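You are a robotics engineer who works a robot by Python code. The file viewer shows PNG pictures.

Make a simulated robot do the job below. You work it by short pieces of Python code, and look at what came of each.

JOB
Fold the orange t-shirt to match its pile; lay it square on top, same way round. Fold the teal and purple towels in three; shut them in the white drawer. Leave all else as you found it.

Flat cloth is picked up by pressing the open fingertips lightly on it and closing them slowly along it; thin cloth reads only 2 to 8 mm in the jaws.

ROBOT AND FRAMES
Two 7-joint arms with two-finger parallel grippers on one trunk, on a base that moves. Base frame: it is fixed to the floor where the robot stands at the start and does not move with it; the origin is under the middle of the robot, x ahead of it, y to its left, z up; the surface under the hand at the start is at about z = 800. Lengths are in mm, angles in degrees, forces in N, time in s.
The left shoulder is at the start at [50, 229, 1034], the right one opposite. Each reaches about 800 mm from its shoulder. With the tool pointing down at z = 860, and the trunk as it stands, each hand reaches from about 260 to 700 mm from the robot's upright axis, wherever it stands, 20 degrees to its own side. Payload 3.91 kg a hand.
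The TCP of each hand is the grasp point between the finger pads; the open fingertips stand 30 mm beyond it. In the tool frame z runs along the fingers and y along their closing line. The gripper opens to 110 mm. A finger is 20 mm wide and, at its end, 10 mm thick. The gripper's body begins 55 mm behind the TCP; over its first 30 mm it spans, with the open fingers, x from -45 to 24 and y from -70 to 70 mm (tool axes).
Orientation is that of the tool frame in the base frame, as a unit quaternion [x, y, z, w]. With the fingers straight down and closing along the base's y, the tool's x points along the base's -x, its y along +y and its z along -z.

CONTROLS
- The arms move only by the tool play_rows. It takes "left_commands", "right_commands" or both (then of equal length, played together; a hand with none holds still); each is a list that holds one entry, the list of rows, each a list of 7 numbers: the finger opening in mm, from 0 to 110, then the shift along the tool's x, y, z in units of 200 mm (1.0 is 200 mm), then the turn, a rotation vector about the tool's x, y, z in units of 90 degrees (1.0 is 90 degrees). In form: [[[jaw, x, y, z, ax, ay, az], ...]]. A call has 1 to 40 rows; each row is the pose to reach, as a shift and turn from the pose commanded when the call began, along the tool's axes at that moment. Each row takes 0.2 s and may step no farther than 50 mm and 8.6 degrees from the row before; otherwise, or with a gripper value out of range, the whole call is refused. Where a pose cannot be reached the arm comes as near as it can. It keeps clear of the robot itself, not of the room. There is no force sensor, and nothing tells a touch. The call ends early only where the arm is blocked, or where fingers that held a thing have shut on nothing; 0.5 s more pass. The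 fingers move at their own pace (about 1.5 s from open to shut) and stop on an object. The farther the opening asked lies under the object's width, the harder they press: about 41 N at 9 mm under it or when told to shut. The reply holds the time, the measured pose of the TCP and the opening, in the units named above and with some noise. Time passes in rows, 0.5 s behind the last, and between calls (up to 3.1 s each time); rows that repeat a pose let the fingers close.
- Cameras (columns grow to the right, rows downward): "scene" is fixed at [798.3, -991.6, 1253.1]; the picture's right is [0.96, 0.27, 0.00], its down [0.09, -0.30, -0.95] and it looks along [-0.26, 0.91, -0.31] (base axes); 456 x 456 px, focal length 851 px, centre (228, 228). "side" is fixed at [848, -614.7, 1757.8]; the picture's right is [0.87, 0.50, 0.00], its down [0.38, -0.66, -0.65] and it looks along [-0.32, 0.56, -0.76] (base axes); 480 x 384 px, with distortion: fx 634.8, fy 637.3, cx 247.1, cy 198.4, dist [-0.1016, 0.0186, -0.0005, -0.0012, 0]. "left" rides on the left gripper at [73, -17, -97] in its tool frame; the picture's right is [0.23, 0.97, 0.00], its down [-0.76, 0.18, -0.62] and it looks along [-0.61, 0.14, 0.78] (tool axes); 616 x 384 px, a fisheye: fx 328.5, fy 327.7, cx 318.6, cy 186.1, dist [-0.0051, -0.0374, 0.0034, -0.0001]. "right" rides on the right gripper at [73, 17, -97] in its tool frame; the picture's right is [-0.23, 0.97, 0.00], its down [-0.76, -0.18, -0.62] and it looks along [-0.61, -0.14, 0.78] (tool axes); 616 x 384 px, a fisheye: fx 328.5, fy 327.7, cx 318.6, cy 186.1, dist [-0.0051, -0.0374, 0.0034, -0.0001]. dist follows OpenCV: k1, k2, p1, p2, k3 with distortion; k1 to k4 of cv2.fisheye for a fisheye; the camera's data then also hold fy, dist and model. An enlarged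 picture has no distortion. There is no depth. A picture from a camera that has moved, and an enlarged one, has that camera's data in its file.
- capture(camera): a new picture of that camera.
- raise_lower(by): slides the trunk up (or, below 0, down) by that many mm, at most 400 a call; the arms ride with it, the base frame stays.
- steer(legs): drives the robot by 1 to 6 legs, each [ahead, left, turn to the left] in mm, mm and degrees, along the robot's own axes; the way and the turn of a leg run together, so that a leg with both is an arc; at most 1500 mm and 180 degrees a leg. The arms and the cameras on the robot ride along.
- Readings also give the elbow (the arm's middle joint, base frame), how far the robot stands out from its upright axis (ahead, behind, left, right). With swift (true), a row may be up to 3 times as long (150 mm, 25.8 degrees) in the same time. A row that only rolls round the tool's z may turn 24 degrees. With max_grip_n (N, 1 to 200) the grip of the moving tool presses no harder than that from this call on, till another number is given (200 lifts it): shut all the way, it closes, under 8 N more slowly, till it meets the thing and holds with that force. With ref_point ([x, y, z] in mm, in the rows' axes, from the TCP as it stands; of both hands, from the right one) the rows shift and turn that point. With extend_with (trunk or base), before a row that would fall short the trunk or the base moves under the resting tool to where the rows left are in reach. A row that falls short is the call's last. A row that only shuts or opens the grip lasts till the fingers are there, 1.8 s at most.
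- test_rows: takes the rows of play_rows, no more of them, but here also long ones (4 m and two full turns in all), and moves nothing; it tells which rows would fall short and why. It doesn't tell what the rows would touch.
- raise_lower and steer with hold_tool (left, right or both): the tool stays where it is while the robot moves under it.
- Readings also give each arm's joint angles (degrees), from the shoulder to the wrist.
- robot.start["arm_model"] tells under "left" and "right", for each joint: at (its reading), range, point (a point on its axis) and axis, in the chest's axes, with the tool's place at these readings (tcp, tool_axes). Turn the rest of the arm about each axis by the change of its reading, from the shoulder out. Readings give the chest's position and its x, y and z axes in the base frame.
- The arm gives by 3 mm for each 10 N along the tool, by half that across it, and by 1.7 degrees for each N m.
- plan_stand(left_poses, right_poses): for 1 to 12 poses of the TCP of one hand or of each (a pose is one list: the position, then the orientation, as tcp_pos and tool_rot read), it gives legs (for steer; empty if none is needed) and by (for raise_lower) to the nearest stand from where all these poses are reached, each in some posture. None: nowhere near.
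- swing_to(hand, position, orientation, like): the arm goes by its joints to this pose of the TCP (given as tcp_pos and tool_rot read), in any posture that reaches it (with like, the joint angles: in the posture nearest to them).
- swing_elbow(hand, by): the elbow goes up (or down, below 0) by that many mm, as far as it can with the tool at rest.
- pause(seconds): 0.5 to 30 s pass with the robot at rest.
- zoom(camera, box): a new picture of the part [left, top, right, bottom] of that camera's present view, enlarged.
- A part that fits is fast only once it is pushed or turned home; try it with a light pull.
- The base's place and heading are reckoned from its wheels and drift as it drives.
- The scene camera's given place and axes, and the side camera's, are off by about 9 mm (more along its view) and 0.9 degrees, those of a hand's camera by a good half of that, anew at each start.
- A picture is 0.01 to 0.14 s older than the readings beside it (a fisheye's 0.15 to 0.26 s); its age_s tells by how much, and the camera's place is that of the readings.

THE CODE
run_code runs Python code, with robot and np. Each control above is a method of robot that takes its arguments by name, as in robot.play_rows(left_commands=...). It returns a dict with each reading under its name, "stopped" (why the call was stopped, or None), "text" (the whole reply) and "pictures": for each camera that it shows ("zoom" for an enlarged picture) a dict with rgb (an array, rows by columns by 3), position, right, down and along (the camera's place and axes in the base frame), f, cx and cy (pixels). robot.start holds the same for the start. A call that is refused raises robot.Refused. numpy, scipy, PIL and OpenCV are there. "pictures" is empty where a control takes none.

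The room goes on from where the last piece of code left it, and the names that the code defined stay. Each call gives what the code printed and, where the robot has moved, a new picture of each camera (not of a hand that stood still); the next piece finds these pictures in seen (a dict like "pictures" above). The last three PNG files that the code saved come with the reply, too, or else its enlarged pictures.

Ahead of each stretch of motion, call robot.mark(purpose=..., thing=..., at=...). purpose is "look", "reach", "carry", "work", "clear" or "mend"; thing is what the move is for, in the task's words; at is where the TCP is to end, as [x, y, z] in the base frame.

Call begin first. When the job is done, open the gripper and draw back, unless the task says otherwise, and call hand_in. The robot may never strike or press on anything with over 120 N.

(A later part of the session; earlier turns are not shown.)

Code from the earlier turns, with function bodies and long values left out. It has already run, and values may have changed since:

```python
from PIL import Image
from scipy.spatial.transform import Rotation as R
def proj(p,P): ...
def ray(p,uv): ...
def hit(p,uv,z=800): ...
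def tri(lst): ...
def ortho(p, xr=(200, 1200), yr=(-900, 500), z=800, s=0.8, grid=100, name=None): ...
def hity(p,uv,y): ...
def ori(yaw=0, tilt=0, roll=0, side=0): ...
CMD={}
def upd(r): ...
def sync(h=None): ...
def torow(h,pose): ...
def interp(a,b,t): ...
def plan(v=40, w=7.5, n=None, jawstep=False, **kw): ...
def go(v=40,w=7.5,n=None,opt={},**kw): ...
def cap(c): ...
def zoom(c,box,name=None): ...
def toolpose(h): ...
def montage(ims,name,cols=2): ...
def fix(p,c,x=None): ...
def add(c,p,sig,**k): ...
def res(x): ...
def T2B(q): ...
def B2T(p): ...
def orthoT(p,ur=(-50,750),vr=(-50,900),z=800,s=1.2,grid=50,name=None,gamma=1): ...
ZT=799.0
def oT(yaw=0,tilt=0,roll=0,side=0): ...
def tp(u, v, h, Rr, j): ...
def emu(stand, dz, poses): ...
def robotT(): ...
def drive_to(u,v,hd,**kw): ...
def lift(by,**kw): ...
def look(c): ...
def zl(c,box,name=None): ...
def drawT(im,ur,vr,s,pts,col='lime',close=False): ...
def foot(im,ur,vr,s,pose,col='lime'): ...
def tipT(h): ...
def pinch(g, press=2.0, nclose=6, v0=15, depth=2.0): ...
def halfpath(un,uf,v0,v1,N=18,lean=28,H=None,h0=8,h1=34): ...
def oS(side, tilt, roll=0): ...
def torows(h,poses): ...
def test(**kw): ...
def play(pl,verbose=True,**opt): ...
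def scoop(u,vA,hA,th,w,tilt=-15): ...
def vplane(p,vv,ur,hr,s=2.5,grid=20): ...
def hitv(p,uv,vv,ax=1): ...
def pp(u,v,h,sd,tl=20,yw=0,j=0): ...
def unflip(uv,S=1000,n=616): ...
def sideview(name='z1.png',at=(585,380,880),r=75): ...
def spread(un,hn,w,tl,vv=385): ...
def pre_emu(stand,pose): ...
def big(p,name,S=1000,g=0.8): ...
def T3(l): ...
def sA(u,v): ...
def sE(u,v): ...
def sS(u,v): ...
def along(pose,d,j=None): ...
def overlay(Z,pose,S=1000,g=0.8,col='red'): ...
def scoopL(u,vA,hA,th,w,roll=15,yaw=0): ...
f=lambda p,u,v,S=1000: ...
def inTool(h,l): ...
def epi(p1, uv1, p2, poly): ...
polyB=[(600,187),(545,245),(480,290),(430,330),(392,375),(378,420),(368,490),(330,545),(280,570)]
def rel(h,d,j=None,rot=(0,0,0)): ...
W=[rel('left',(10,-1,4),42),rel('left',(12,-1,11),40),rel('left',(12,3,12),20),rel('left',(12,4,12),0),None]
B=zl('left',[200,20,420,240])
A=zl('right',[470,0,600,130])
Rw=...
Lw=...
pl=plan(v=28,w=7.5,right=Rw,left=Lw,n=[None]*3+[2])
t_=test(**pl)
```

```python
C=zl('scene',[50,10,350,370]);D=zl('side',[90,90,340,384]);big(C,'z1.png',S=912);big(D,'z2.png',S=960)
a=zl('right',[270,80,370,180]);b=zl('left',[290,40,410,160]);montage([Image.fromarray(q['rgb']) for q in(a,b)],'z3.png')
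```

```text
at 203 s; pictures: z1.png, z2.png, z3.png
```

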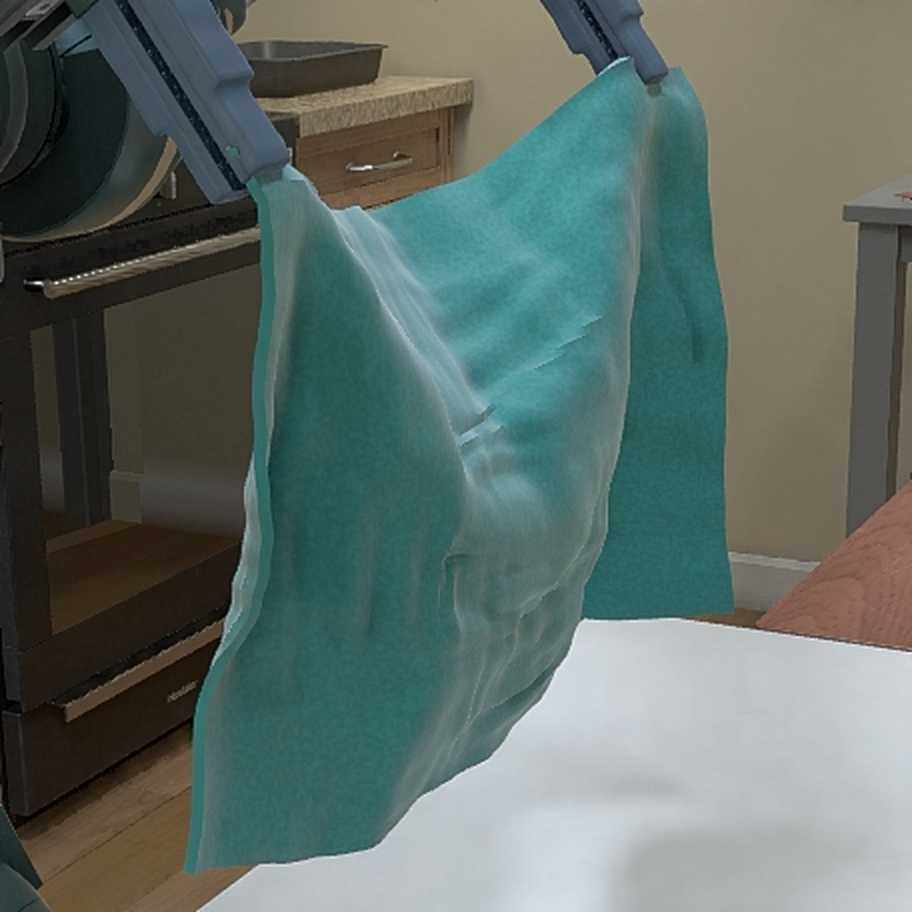

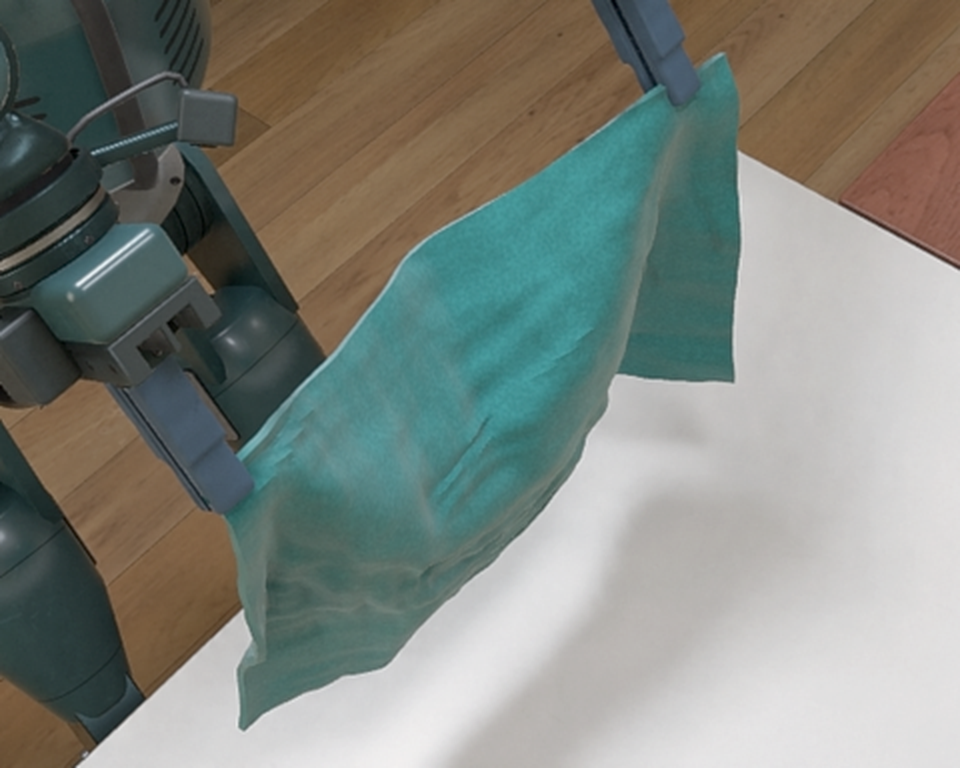

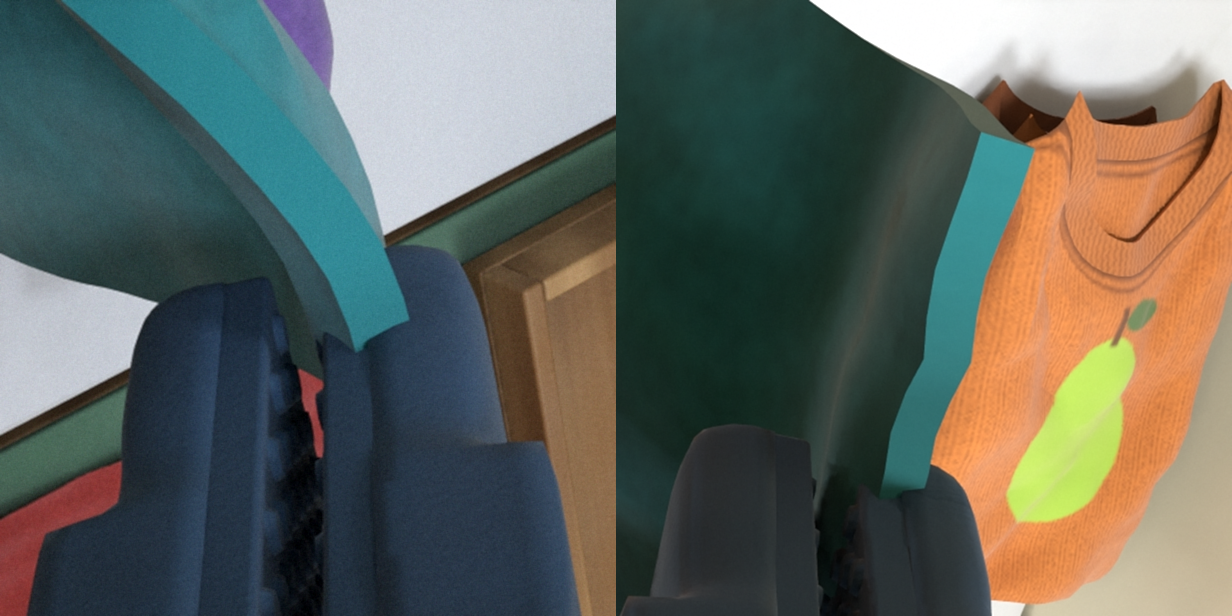

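```python
c=lambda u,v:(C,(u/2,v/2));d=lambda u,v:(D,(u/2,v/2))
pts={}
for nm,a_,b_ in[('BR',(190,872),(243,728)),('BL',(734,613),(734,381)),('TL',(681,68),(723,54)),('TR',(250,180),(226,515))]:
    pts[nm],e=T3([c(*a_),d(*b_)]);print(nm,pts[nm],e)
polyC=np.array([(290,168),(320,200),(345,209),(375,209),(450,185),(500,160),(560,110),(625,60)])/2
E=[T3(epi(D,(u/2,v/2),C,polyC))[0] for u,v in[(243,452),(330,360),(405,258),(440,232),(540,175),(655,90)]]
print(np.array(E));print('edge',sum(np.linalg.norm(a_-b_) for a_,b_ in zip(E[:-1],E[1:])),'chord',np.linalg.norm(E[0]-E[-1]))
print('sides',np.linalg.norm(pts['BR']-pts['TR']),np.linalg.norm(pts['BL']-pts['TL']))
```

```text
BR [116. 177. 118.] [0.4, 0.4]
BL [186. 549. 107.] [0.6, 0.6]
TL [152. 553. 368.] [0.1, 0.1]
TR [151. 183. 362.] [2.1, 2.1]
[[141. 212. 364.]
 [116. 282. 341.]
 [ 89. 363. 325.]
 [ 91. 388. 325.]
 [115. 442. 339.]
 [145. 501. 375.]]
edge 325.8298175518468 chord 289.23692710302396
sides 246.57047674042406 263.2356358854173
at 203 s; pictures: none, as the robot has not moved
```

```python
def keepjaw(j=0):
    for h in('left','right'): CMD[h]=(CMD[h][0],CMD[h][1],j)
drive_to(-238,595,0);keepjaw()
vr,vl=402,764
path=[(300,330,33),(350,262,30),(322,238,30),(245,187,32),(165,122,35),(105,62,38),(72,27,38),(55,14,38)]
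Rw=[tp(u,vr,h,oT(roll=-90,tilt=t),0) for u,h,t in path]+[None];Lw=[tp(u,vl,h,oT(roll=-90,tilt=t),0) for u,h,t in path]+[None]
pl=plan(v=[30,25,22,28,28,25,18,10,10],right=Rw,left=Lw,n=[None]*8+[1]);t_=test(**pl);print(len(pl['left']),t_)
if t_.startswith('every'):
    play(pl);S=zl('side',[130,120,480,384]);orthoT(S,(0,400),(340,830),z=ZT+5,s=2,name='o.png')
```

```text
drive None [-2.381e+02  5.993e+02 -1.000e-01] t 206.1
30 left hand would fall short: row 21, 22, 23, 24, 25, 26, 27, 28, 29, 30 (row 21: joint 4 at its end (1 is at the shoulder); short by 11.0 mm and 0.0 degrees; the last pose is in reach with the trunk moved by 50.0 mm; with extend_with the robot looks for a place from which the rows are in reach)
right hand would fall short: row 20, 21, 22, 23, 24, 25, 26, 27, 28, 29, 30 (row 20: joint 4 at its end (1 is at the shoulder); short by 4.0 mm and 0.0 degrees; the last pose is in reach with the trunk moved by 50.0 mm; with extend_with the robot looks for a place from which the rows are in reach)
at 206 s; pictures: scene, right, left, side
```

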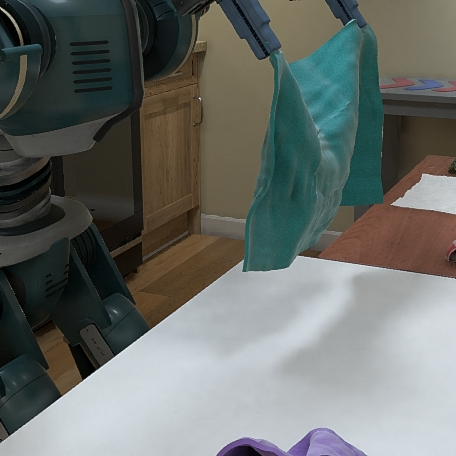

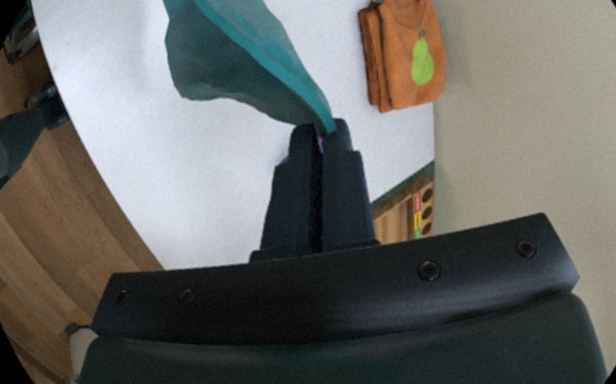

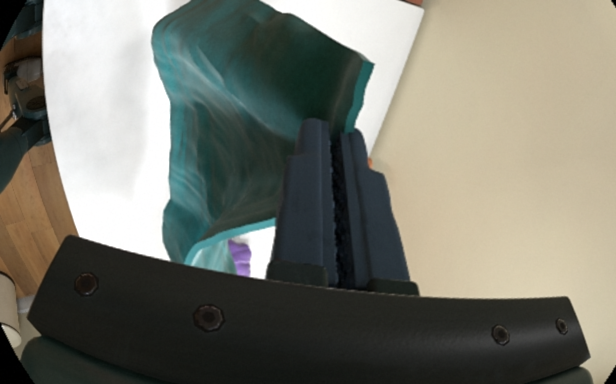

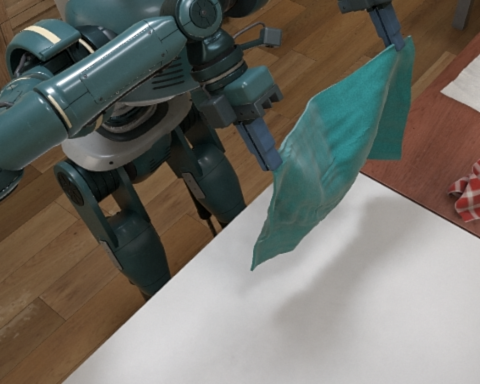

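```python
path=[(300,330,30),(352,262,25),(325,238,22),(250,187,20),(172,122,18),(112,62,16),(80,27,15),(62,14,15)]
Rw=[tp(u,vr,h,oT(roll=-90,tilt=t),0) for u,h,t in path]+[None];Lw=[tp(u,vl,h,oT(roll=-90,tilt=t),0) for u,h,t in path]+[None]
pl=plan(v=[30,25,22,28,28,25,18,10,10],right=Rw,left=Lw,n=[None]*8+[1]);t_=test(**pl);print(len(pl['left']),t_)
if t_.startswith('every'):
    play(pl);S=zl('side',[130,120,480,384]);orthoT(S,(0,400),(340,830),z=ZT+5,s=2,name='o.png')
```

```text
30 every row is in reach
right tip [ 62.4 402.7  14.2] err [0.6 0.6 0.2] 0.2 open 2.4 J [81.8, 57.1, -117.2, 142.0, -136.0, 74.3, 5.1]
left tip [ 62.2 763.4  14.8] err [ 0.1 -0.6  0.8] 0.2 open 2.8 J [90.5, 45.6, -125.8, 140.9, 45.7, -71.8, 16.2]
t 213.3
at 213 s; pictures: scene, right, left, side, o.png
```

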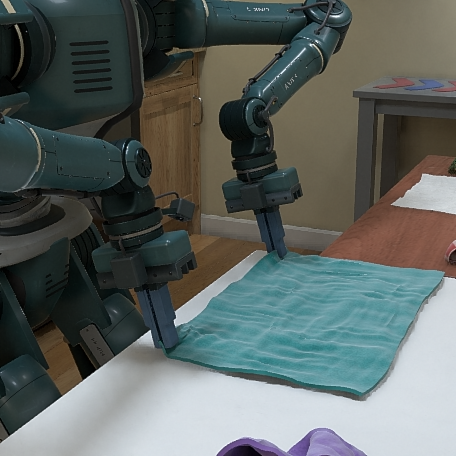

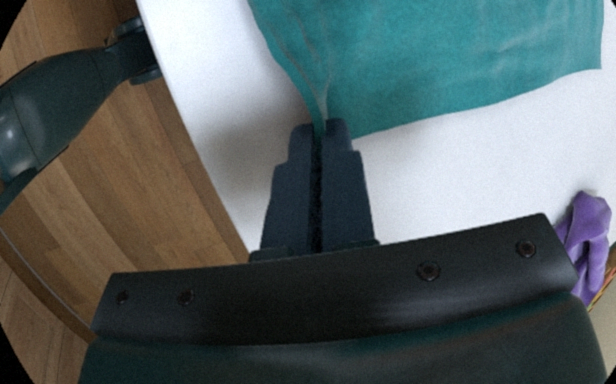

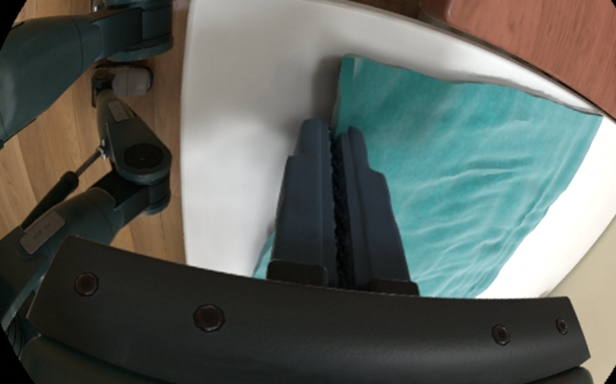

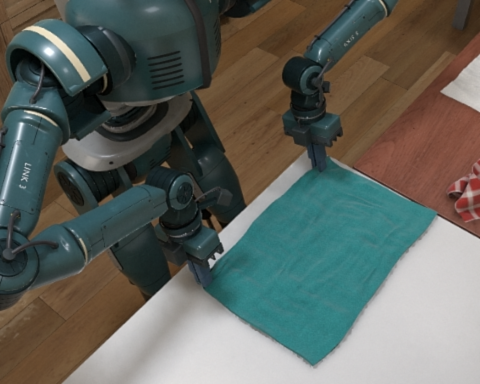

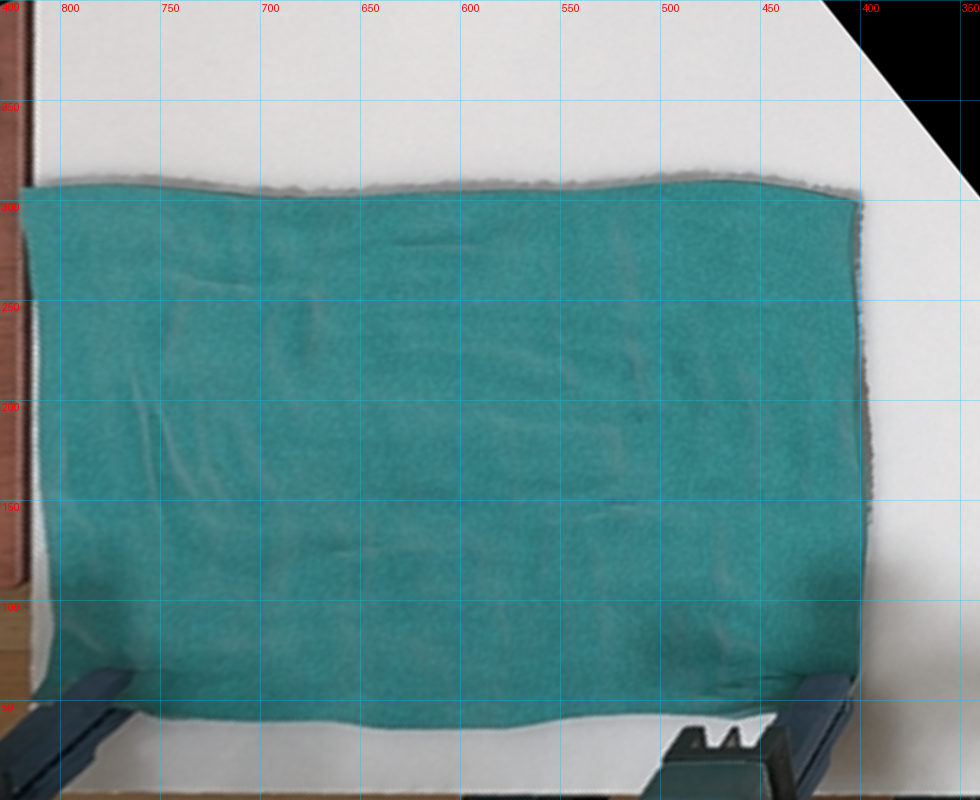

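```python
robot.mark(purpose='reach',thing='teal towel, left end',at=list(tp(64,783,3,oT(),40)[0]))
def foldpath(u,v0,v1,tilt,roll=0,N=14,lean=22,h0=6,h1=18,k=0.82,u1=None):
    W=[];L=(v1-v0)/2;u1=u if u1 is None else u1
    for i in range(1,N+1):
        s_=i/N;s_=0.7*s_+0.3*(0.5-0.5*np.cos(np.pi*s_));th=np.pi*s_
        W.append(tp(u+(u1-u)*s_,(v0+v1)/2-L*np.cos(th),h0+(h1-h0)*s_+k*abs(L)*np.sin(th),oT(tilt=tilt,side=-np.sign(L)*lean*s_**1.3,roll=roll),0))
    return W
Rw=[tp(52,402,16,oT(roll=-90,tilt=15),30),tp(50,410,55,oT(roll=-80,tilt=10),40),tp(66,600,70,oT(roll=-35),40),tp(64,783,35,oT(),40),None]
Lw=[tp(52,764,16,oT(roll=-90,tilt=15),30),tp(55,768,55,oT(roll=-80,tilt=10),40),tp(240,790,70,oT(roll=-30,tilt=10),40),tp(284,790,35,oT(tilt=10),40),None]
pl=plan(v=[6,20,40,35,20],w=8.3,right=Rw,left=Lw,n=[3,None,None,None,2])
t_=test(right=pl['right']+[tp(64,783,3,oT(),40)]+foldpath(64,783,615,0,N=8),left=pl['left']+[tp(284,790,3,oT(tilt=10),40)]+foldpath(284,790,610,10,N=8));print(len(pl['left']),t_)
if t_.startswith('every'):
    play(pl);ims=[]
    for h,ur,vr in(('right',(10,170),(690,850)),('left',(200,360),(690,850))):
        p=zl(h,[150,0,500,240]);im=orthoT(p,ur,vr,z=804,s=3.8,grid=20);foot(im,ur,vr,3.8,CMD[h],'red');ims.append(im)
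    montage(ims,'o.png')
```

```text
21 right hand would fall short: row 4, 5, 6 (row 4: joint 4 at its end (1 is at the shoulder); short by 8.0 mm and 2.0 degrees; another posture of the arm reaches the last pose; with extend_with the robot looks for a place from which the rows are in reach)
at 213 s; pictures: scene, side
```

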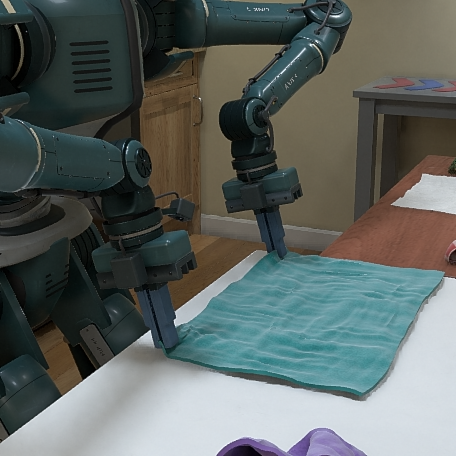

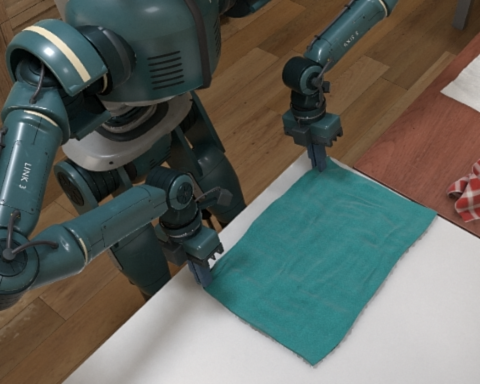

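```python
Rw=[tp(53,402,16,oT(roll=-90,tilt=10),30),tp(52,415,52,oT(roll=-80,tilt=2),40),tp(66,600,65,oT(roll=-35),40),tp(64,783,35,oT(),40),None]
Lw=[tp(53,764,16,oT(roll=-90,tilt=10),30),tp(56,768,52,oT(roll=-80,tilt=2),40),tp(240,790,70,oT(roll=-30,tilt=10),40),tp(284,790,35,oT(tilt=10),40),None]
pl=plan(v=[6,20,40,35,20],w=8.3,right=Rw,left=Lw,n=[3,None,None,None,2])
t_=test(right=pl['right']+[tp(64,783,3,oT(),40)]+foldpath(64,783,615,0,N=8),left=pl['left']+[tp(284,790,3,oT(tilt=10),40)]+foldpath(284,790,610,10,N=8));print(len(pl['left']),t_)
if t_.startswith('every'):
    play(pl);ims=[]
    for h,ur,vr in(('right',(10,170),(690,850)),('left',(200,360),(690,850))):
        p=zl(h,[150,0,500,240]);im=orthoT(p,ur,vr,z=804,s=3.8,grid=20);foot(im,ur,vr,3.8,CMD[h],'red');ims.append(im)
    montage(ims,'o.png')
```

```text
20 every row is in reach
right tip [ 63.5 783.7  35.1] err [-0.4  0.7  0.1] 0.2 open 40.2 J [84.2, -19.8, -104.1, 79.0, -93.2, 76.9, -80.1]
left tip [284.1 789.8  34.6] err [ 0.1 -0.3 -0.3] 0.3 open 40.2 J [90.2, 38.9, -109.5, 92.8, 80.4, -65.0, 57.3]
t 217.7
at 218 s; pictures: scene, right, left, side, o.png
```

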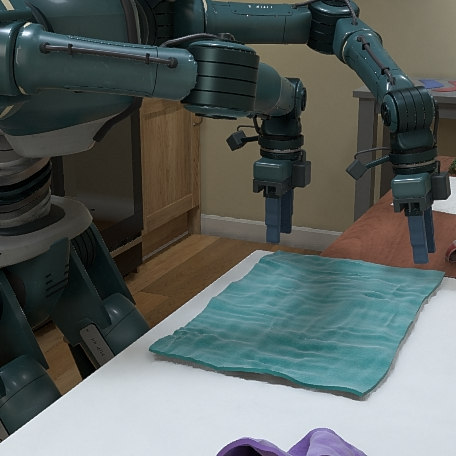

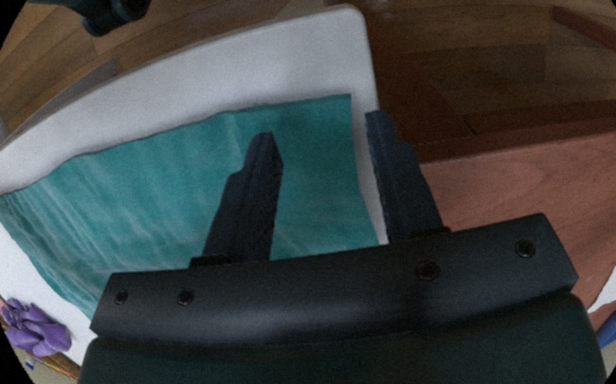

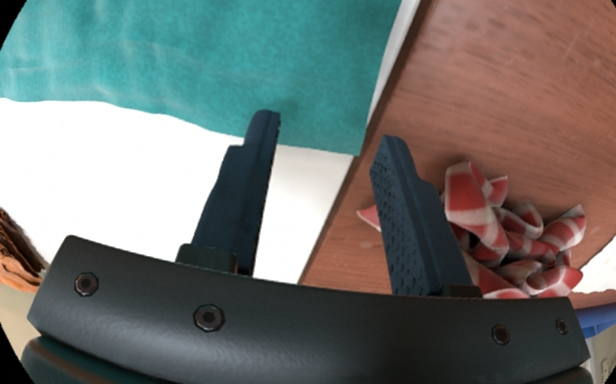

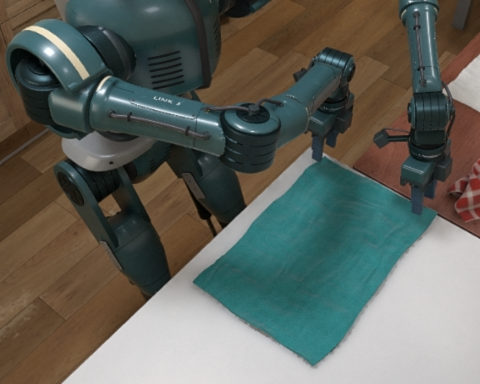

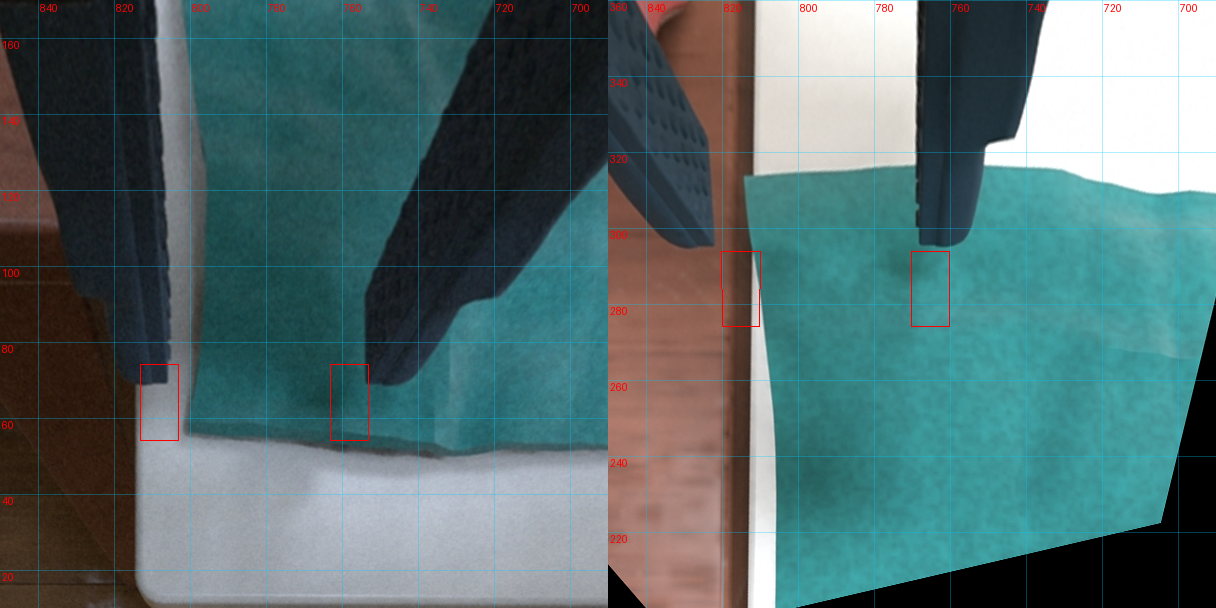

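```python
pinch({'right':(76,773,1.2,oT(),40),'left':(292,783,4.5,oT(tilt=10),40)},nclose=3)
a=zl('left',[240,40,420,220]);b=zl('right',[240,40,420,220]);montage([Image.fromarray(q['rgb']) for q in(a,b)],'z1.png')
S=zl('side',[130,120,480,384]);orthoT(S,(0,400),(340,830),z=ZT+5,s=2,name='o.png')
```

```text
right tip [ 76.1 773.8   1.5] err [0.1 0.6 2.3] 0.3 open 40.2 J [81.2, -18.5, -107.3, 77.0, -95.1, 73.9, -82.4]
left tip [292.3 782.5   5.8] err [ 0.2 -0.4  3.3] 0.1 open 40.2 J [87.9, 35.6, -111.5, 88.3, 79.8, -61.4, 57.1]
t 218.8
press {'right': np.float64(2.3), 'left': np.float64(3.3)}
right tip [ 76.1 773.2   1.5] err [0.5 0.3 2.1] 0.3 open 4.2 J [81.2, -18.7, -107.4, 76.8, -95.0, 74.3, -82.4]
left tip [291.9 782.6   6. ] err [ 0.2 -0.4  2.4] 0.2 open 5.2 J [87.9, 35.8, -111.4, 88.5, 79.7, -61.5, 57.1]
t 225.1
right [ 76.1 773.2   1.5]
left [291.9 782.6   6. ]
at 225 s; pictures: scene, right, left, side, z1.png, o.png
```

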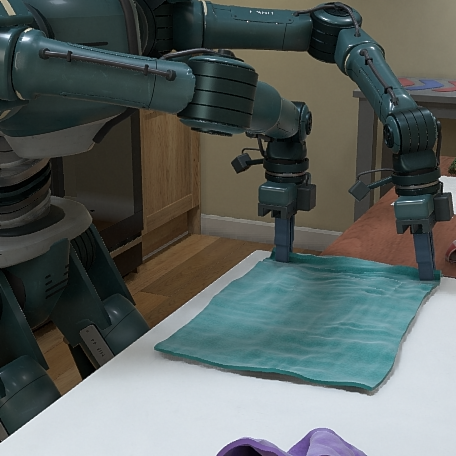

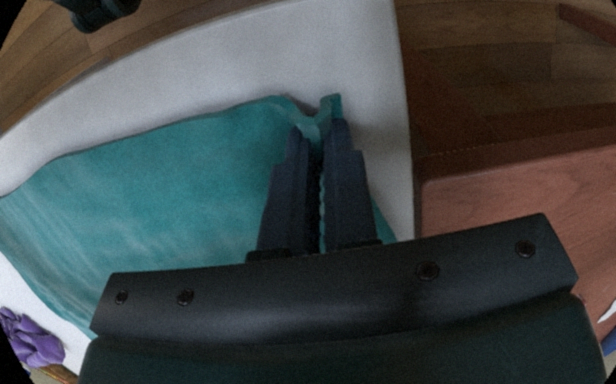

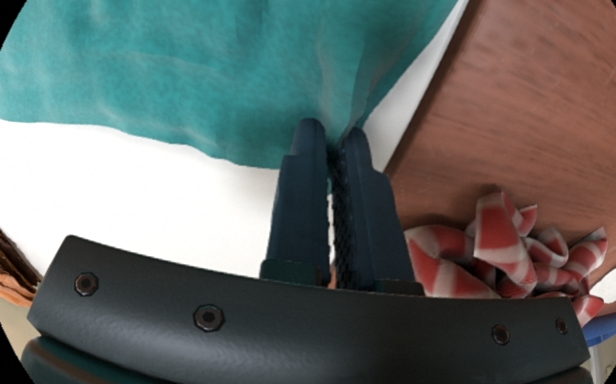

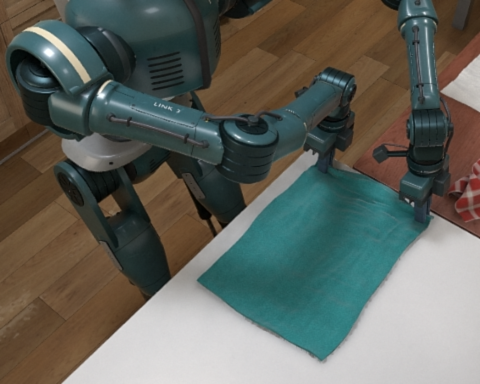

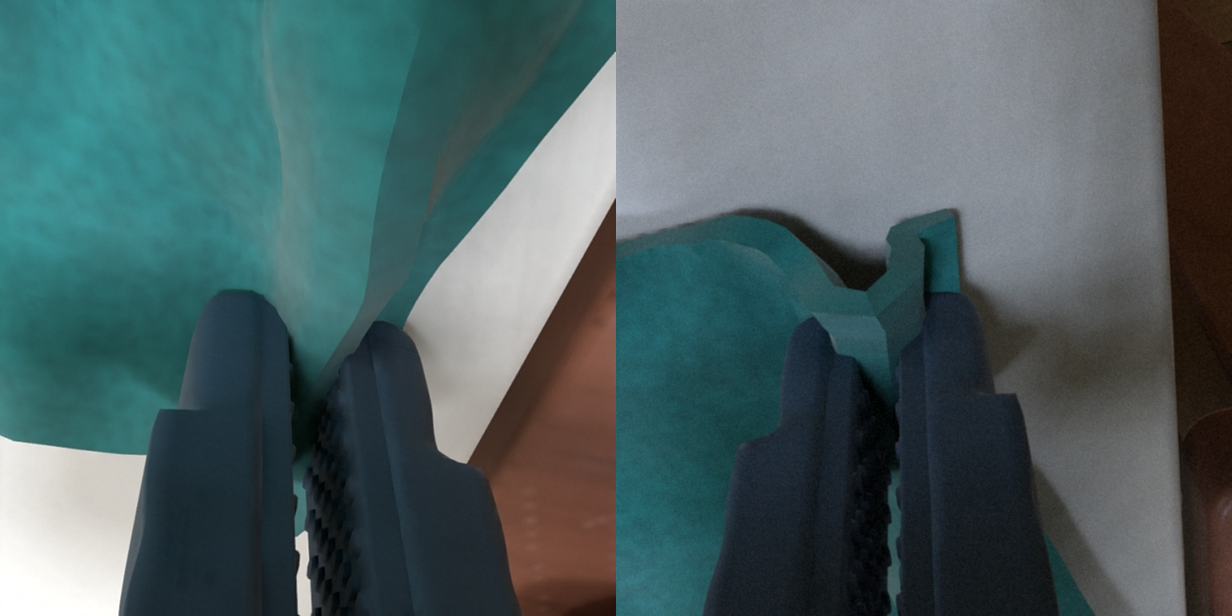

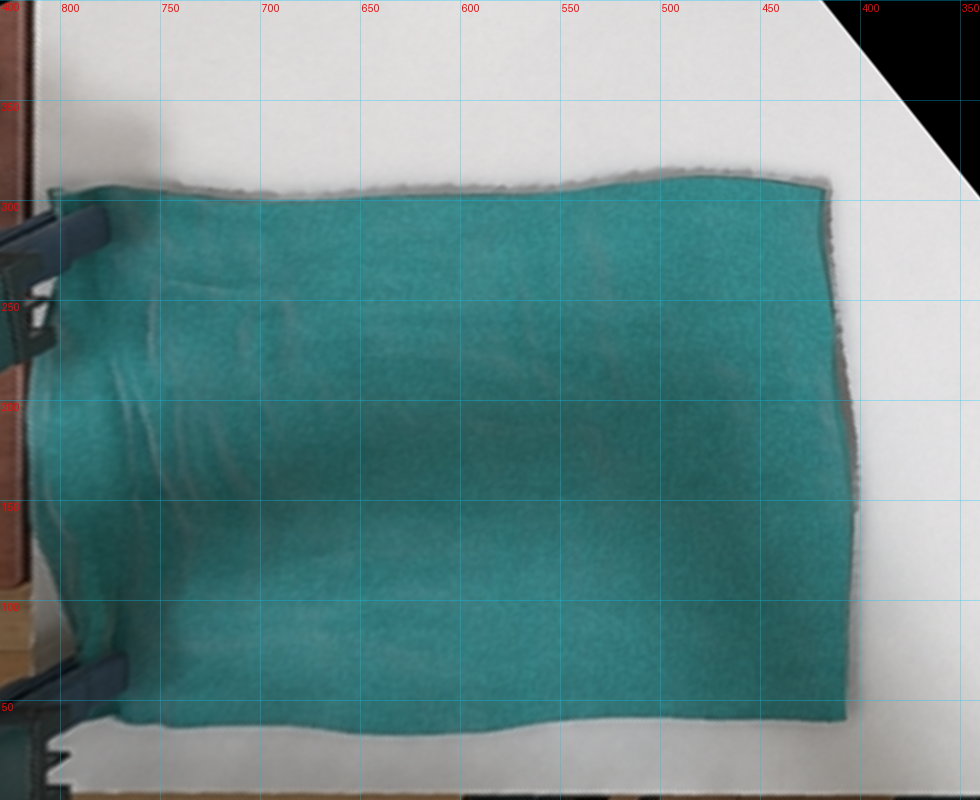

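```python
robot.mark(purpose='work',thing='teal towel: fold the first third',at=list(tp(74,609,15,oT(side=25),0)[0]))
Rw=foldpath(76,773,609,0,N=13,lean=25,h0=4,h1=16,u1=73);Lw=foldpath(292,783,617,10,N=13,lean=25,h0=8,h1=19,u1=289)
t_=test(right=Rw,left=Lw);print(t_)
if t_.startswith('every'):
    go(v=48,w=8.4,right=Rw,left=Lw);S=zl('side',[150,120,480,384],'z1.png');orthoT(S,(0,400),(340,830),z=ZT+8,s=2,name='o.png')
```

```text
every row is in reach
right tip [ 73.2 609.3  16.3] err [0.3 0.2 0.3] 0.3 open 4.2 J [78.3, 30.9, -107.1, 121.6, -113.6, 51.1, -84.0]
left tip [288.6 616.5  19.4] err [-0.4 -0.3  0.4] 0.4 open 5.2 J [86.5, -8.1, -115.4, 57.2, 82.0, -86.4, 70.6]
t 228.2
at 228 s; pictures: scene, right, left, side, z1.png, o.png
```

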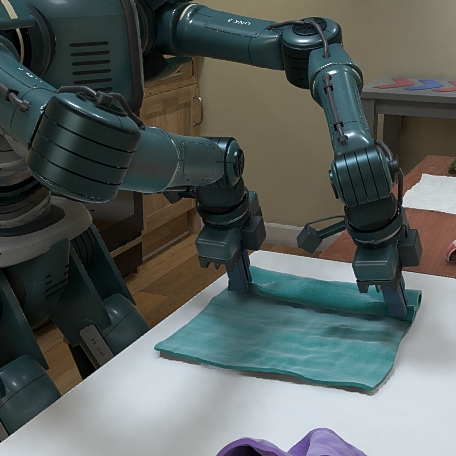

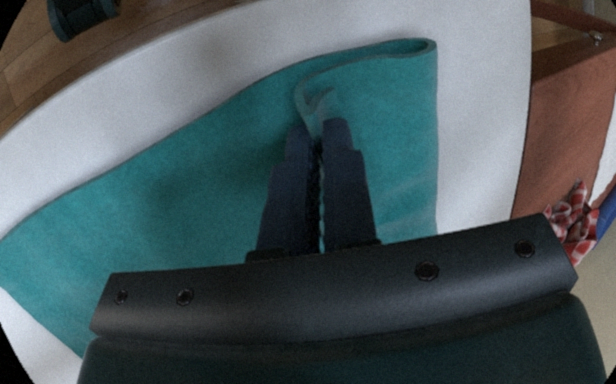

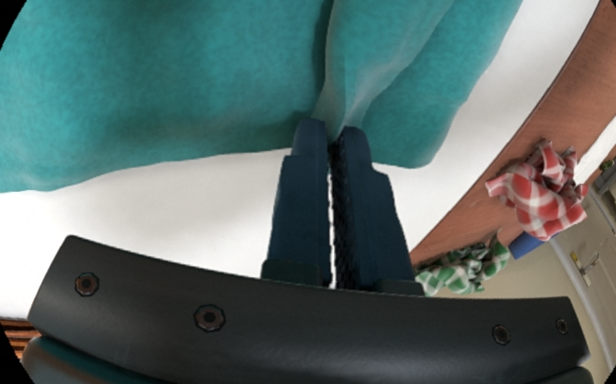

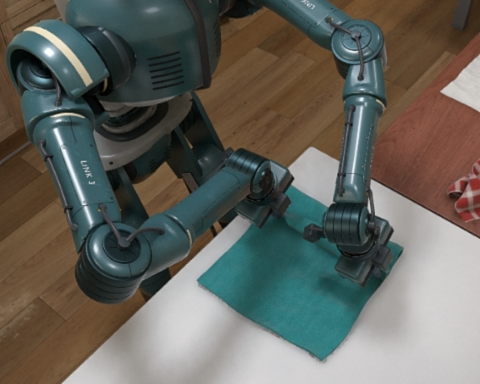

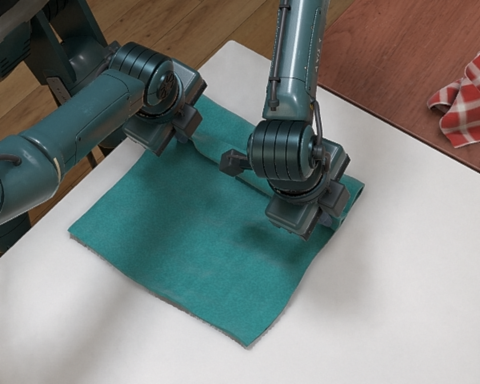

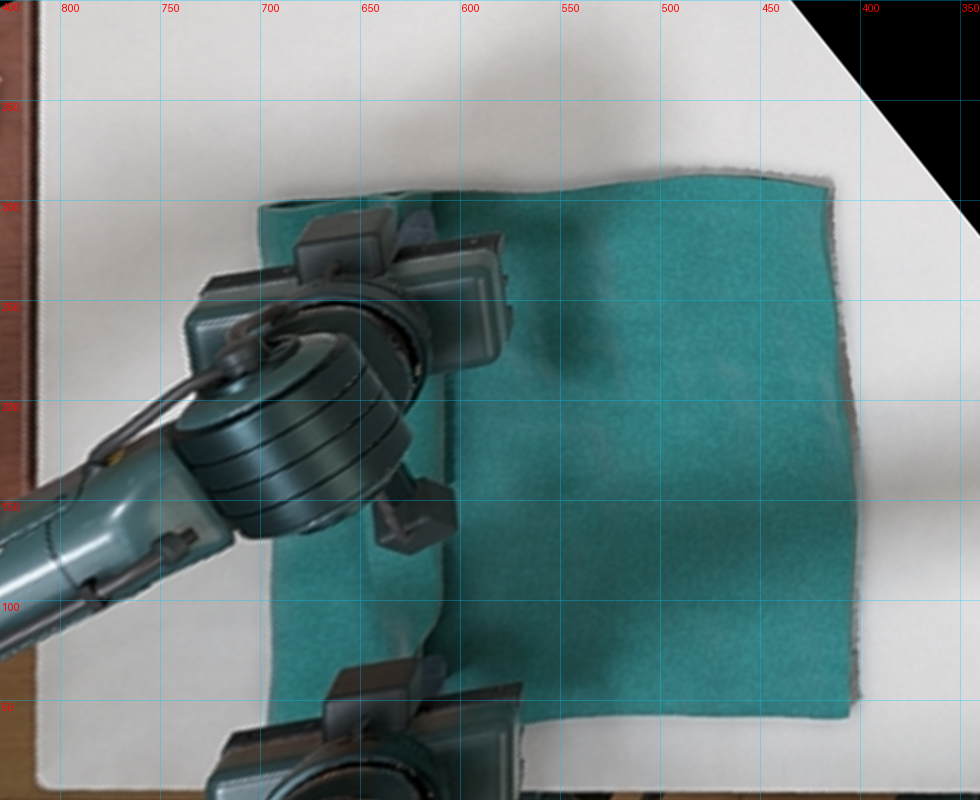

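```python
def unroll(u,v1,sgn,tilt,h,roll=0,d=48,up=60,j=40):
    # sgn: the way the flap was laid (+1 = toward +v)
    o=lambda s:oT(tilt=tilt,side=sgn*s,roll=roll)
    return [tp(u,v1,h+2,o(-4),24),tp(u,v1+sgn*6,h+1,o(12),24),tp(u,v1+sgn*d,h-1,o(12),24),tp(u,v1+sgn*(d+15),up,o(3),j)]
robot.mark(purpose='clear',thing='teal towel, first third',at=list(tp(73,546,60,oT(),40)[0]))
Rw=unroll(73,609,-1,0,15)+[None];Lw=unroll(289,617,-1,10,19)+[None]
pl=plan(v=[10,10,12,22,20],w=8,right=Rw,left=Lw);t_=test(**pl);print(t_)
if t_.startswith('every'):
    play(pl);S=zl('side',[150,120,480,384],'z1.png');zl('scene',[140,230,440,420],'z2.png')
```

```text
every row is in reach
right tip [ 72.7 546.7  60.3] err [-0.   0.7  0.3] 0.3 open 39.9 J [92.0, 22.1, -107.4, 121.7, -96.6, 77.7, -80.0]
left tip [289.1 554.   60.5] err [0.  0.  0.5] 0.3 open 40.2 J [89.3, 3.6, -104.3, 71.7, 85.2, -69.7, 70.1]
t 231.1
at 231 s; pictures: scene, right, left, side, z1.png, z2.png
```

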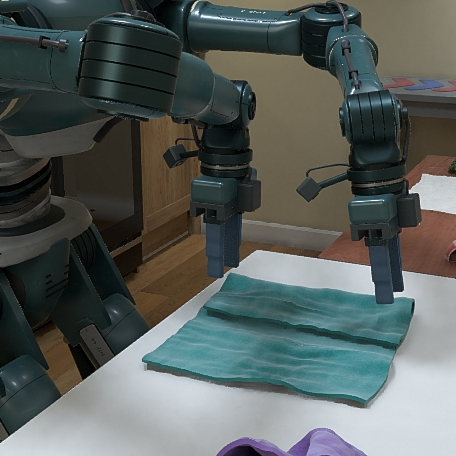

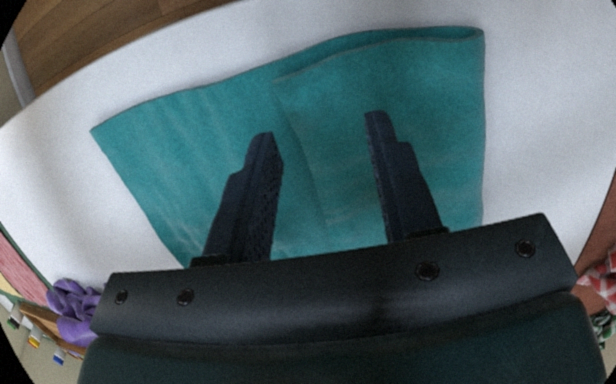

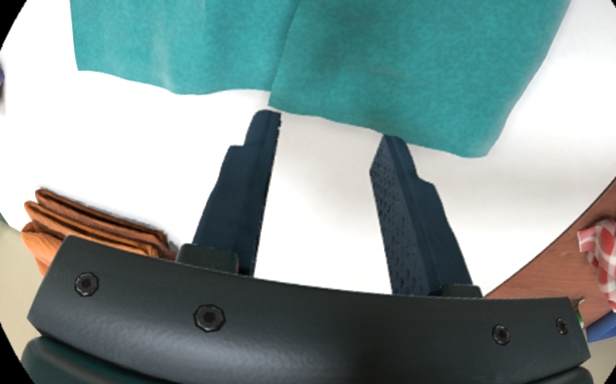

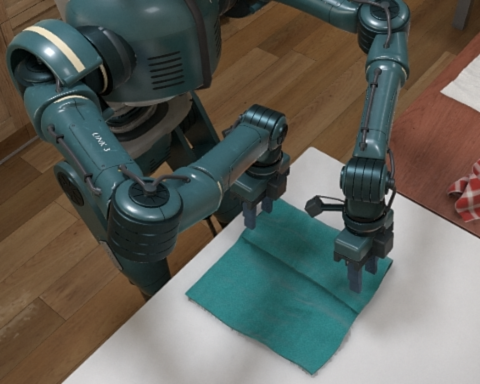

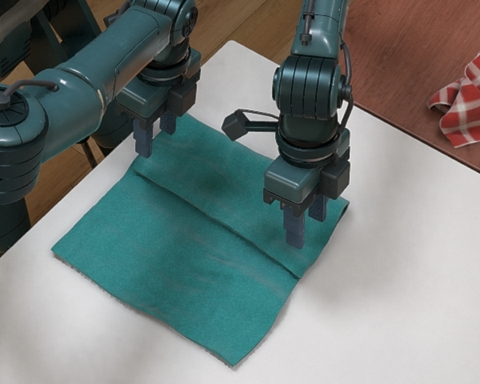

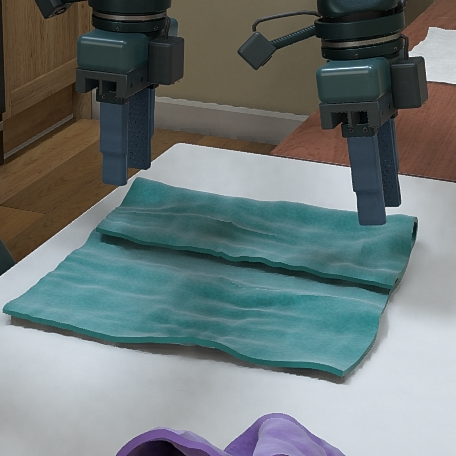

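```python
S=zl('side',[150,160,430,384]);orthoT(S,(0,350),(340,720),z=ZT+7,s=2.4,name='o2.png',grid=20)
robot.mark(purpose='reach',thing='teal towel, right end',at=list(tp(73,402,3,oT(),40)[0]))
drive_to(-238,456,0);keepjaw(40)
go(v=15,right=[tp(72,402,35,oT(),40),None],left=[tp(290,410,35,oT(tilt=10),40),None],n=[None,2])
ims=[]
for h,ur,vr in(('right',(10,170),(340,560)),('left',(200,360),(340,560))):
    p=zl(h,[150,0,560,240]);im=orthoT(p,ur,vr,z=804,s=3.2,grid=20);foot(im,ur,vr,3.2,CMD[h],'red');ims.append(im)
montage(ims,'o.png')
```

```text
drive None [-2.429e+02  4.560e+02  2.000e-01] t 233.1
right tip [ 72.6 401.2  34.9] err [ 0.4 -0.8 -0.1] 0.2 open 39.9 J [88.7, 23.9, -109.6, 122.0, -102.1, 73.8, -80.0]
left tip [290.1 409.3  35. ] err [-0.1 -0.8 -0. ] 0.2 open 40.2 J [86.9, 0.6, -106.2, 67.9, 83.4, -70.4, 70.2]
t 234.2
at 234 s; pictures: scene, right, left, side, o2.png, o.png
```

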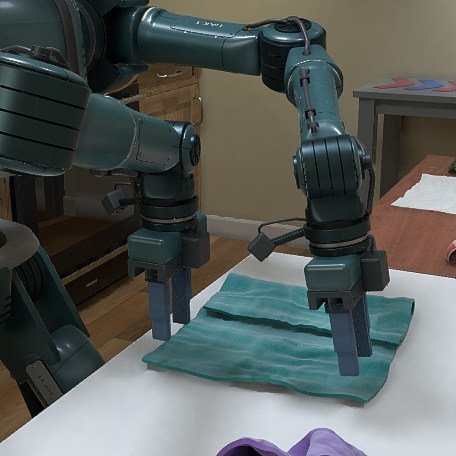

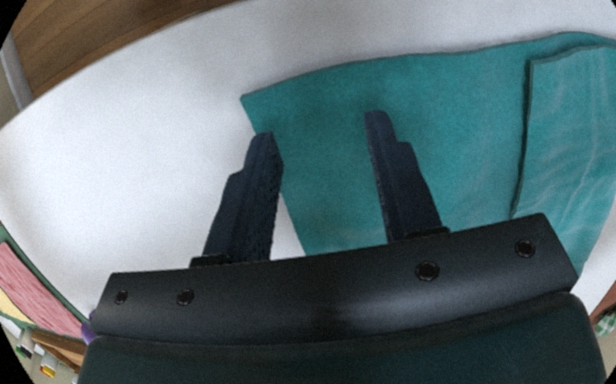

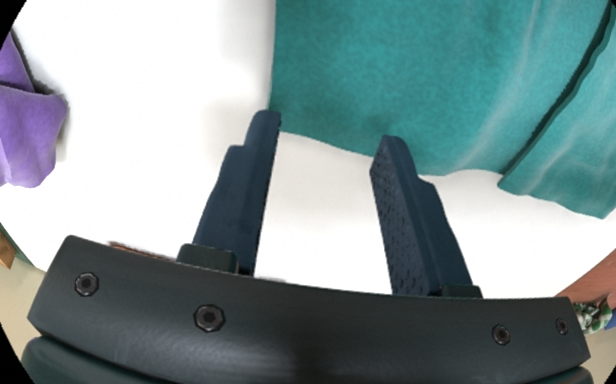

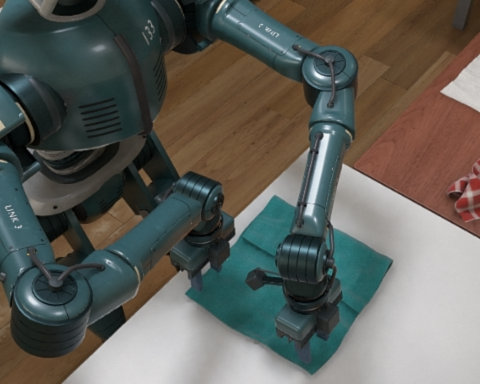

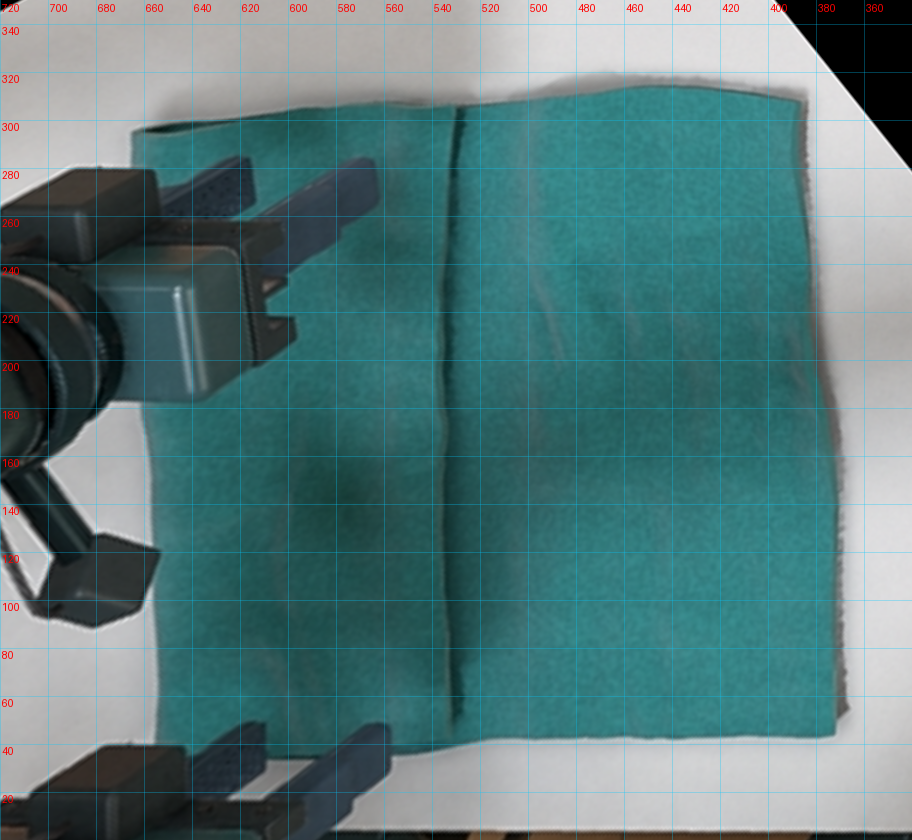

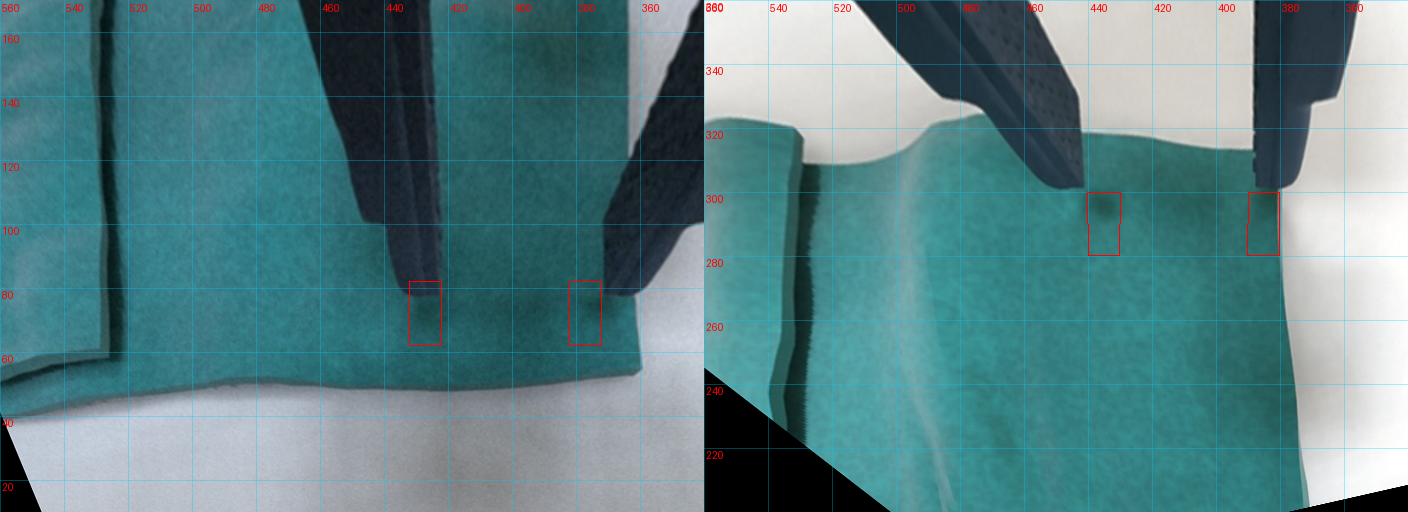

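```python
pinch({'right':(73,388,1.2,oT(),40),'left':(292,407,5.2,oT(tilt=10),40)},nclose=3)
S=zl('side',[150,160,430,384]);orthoT(S,(0,350),(340,720),z=ZT+7,s=2.4,name='o2.png',grid=20)
```

```text
right tip [ 73.6 387.3   1.9] err [ 0.4 -0.8  2.7] 0.3 open 39.9 J [85.3, 25.7, -113.1, 120.7, -107.4, 71.0, -81.2]
left tip [291.9 406.2   6. ] err [-0.3 -0.8  2.8] 0.2 open 40.2 J [83.4, -1.0, -107.1, 64.1, 81.4, -68.1, 69.3]
t 235.4
press {'right': np.float64(2.7), 'left': np.float64(2.8)}
right tip [ 73.1 388.1   2. ] err [ 0.4 -0.   2.2] 0.2 open 5.6 J [85.3, 25.6, -113.0, 120.9, -107.4, 71.1, -81.0]
left tip [291.5 406.    6.1] err [-0.2 -0.8  2.4] 0.3 open 4.2 J [83.3, -0.7, -106.8, 64.4, 81.5, -68.0, 69.0]
t 242.0
right [ 73.1 388.1   2. ]
left [291.5 406.    6.1]
at 242 s; pictures: scene, right, left, side, o2.png
```

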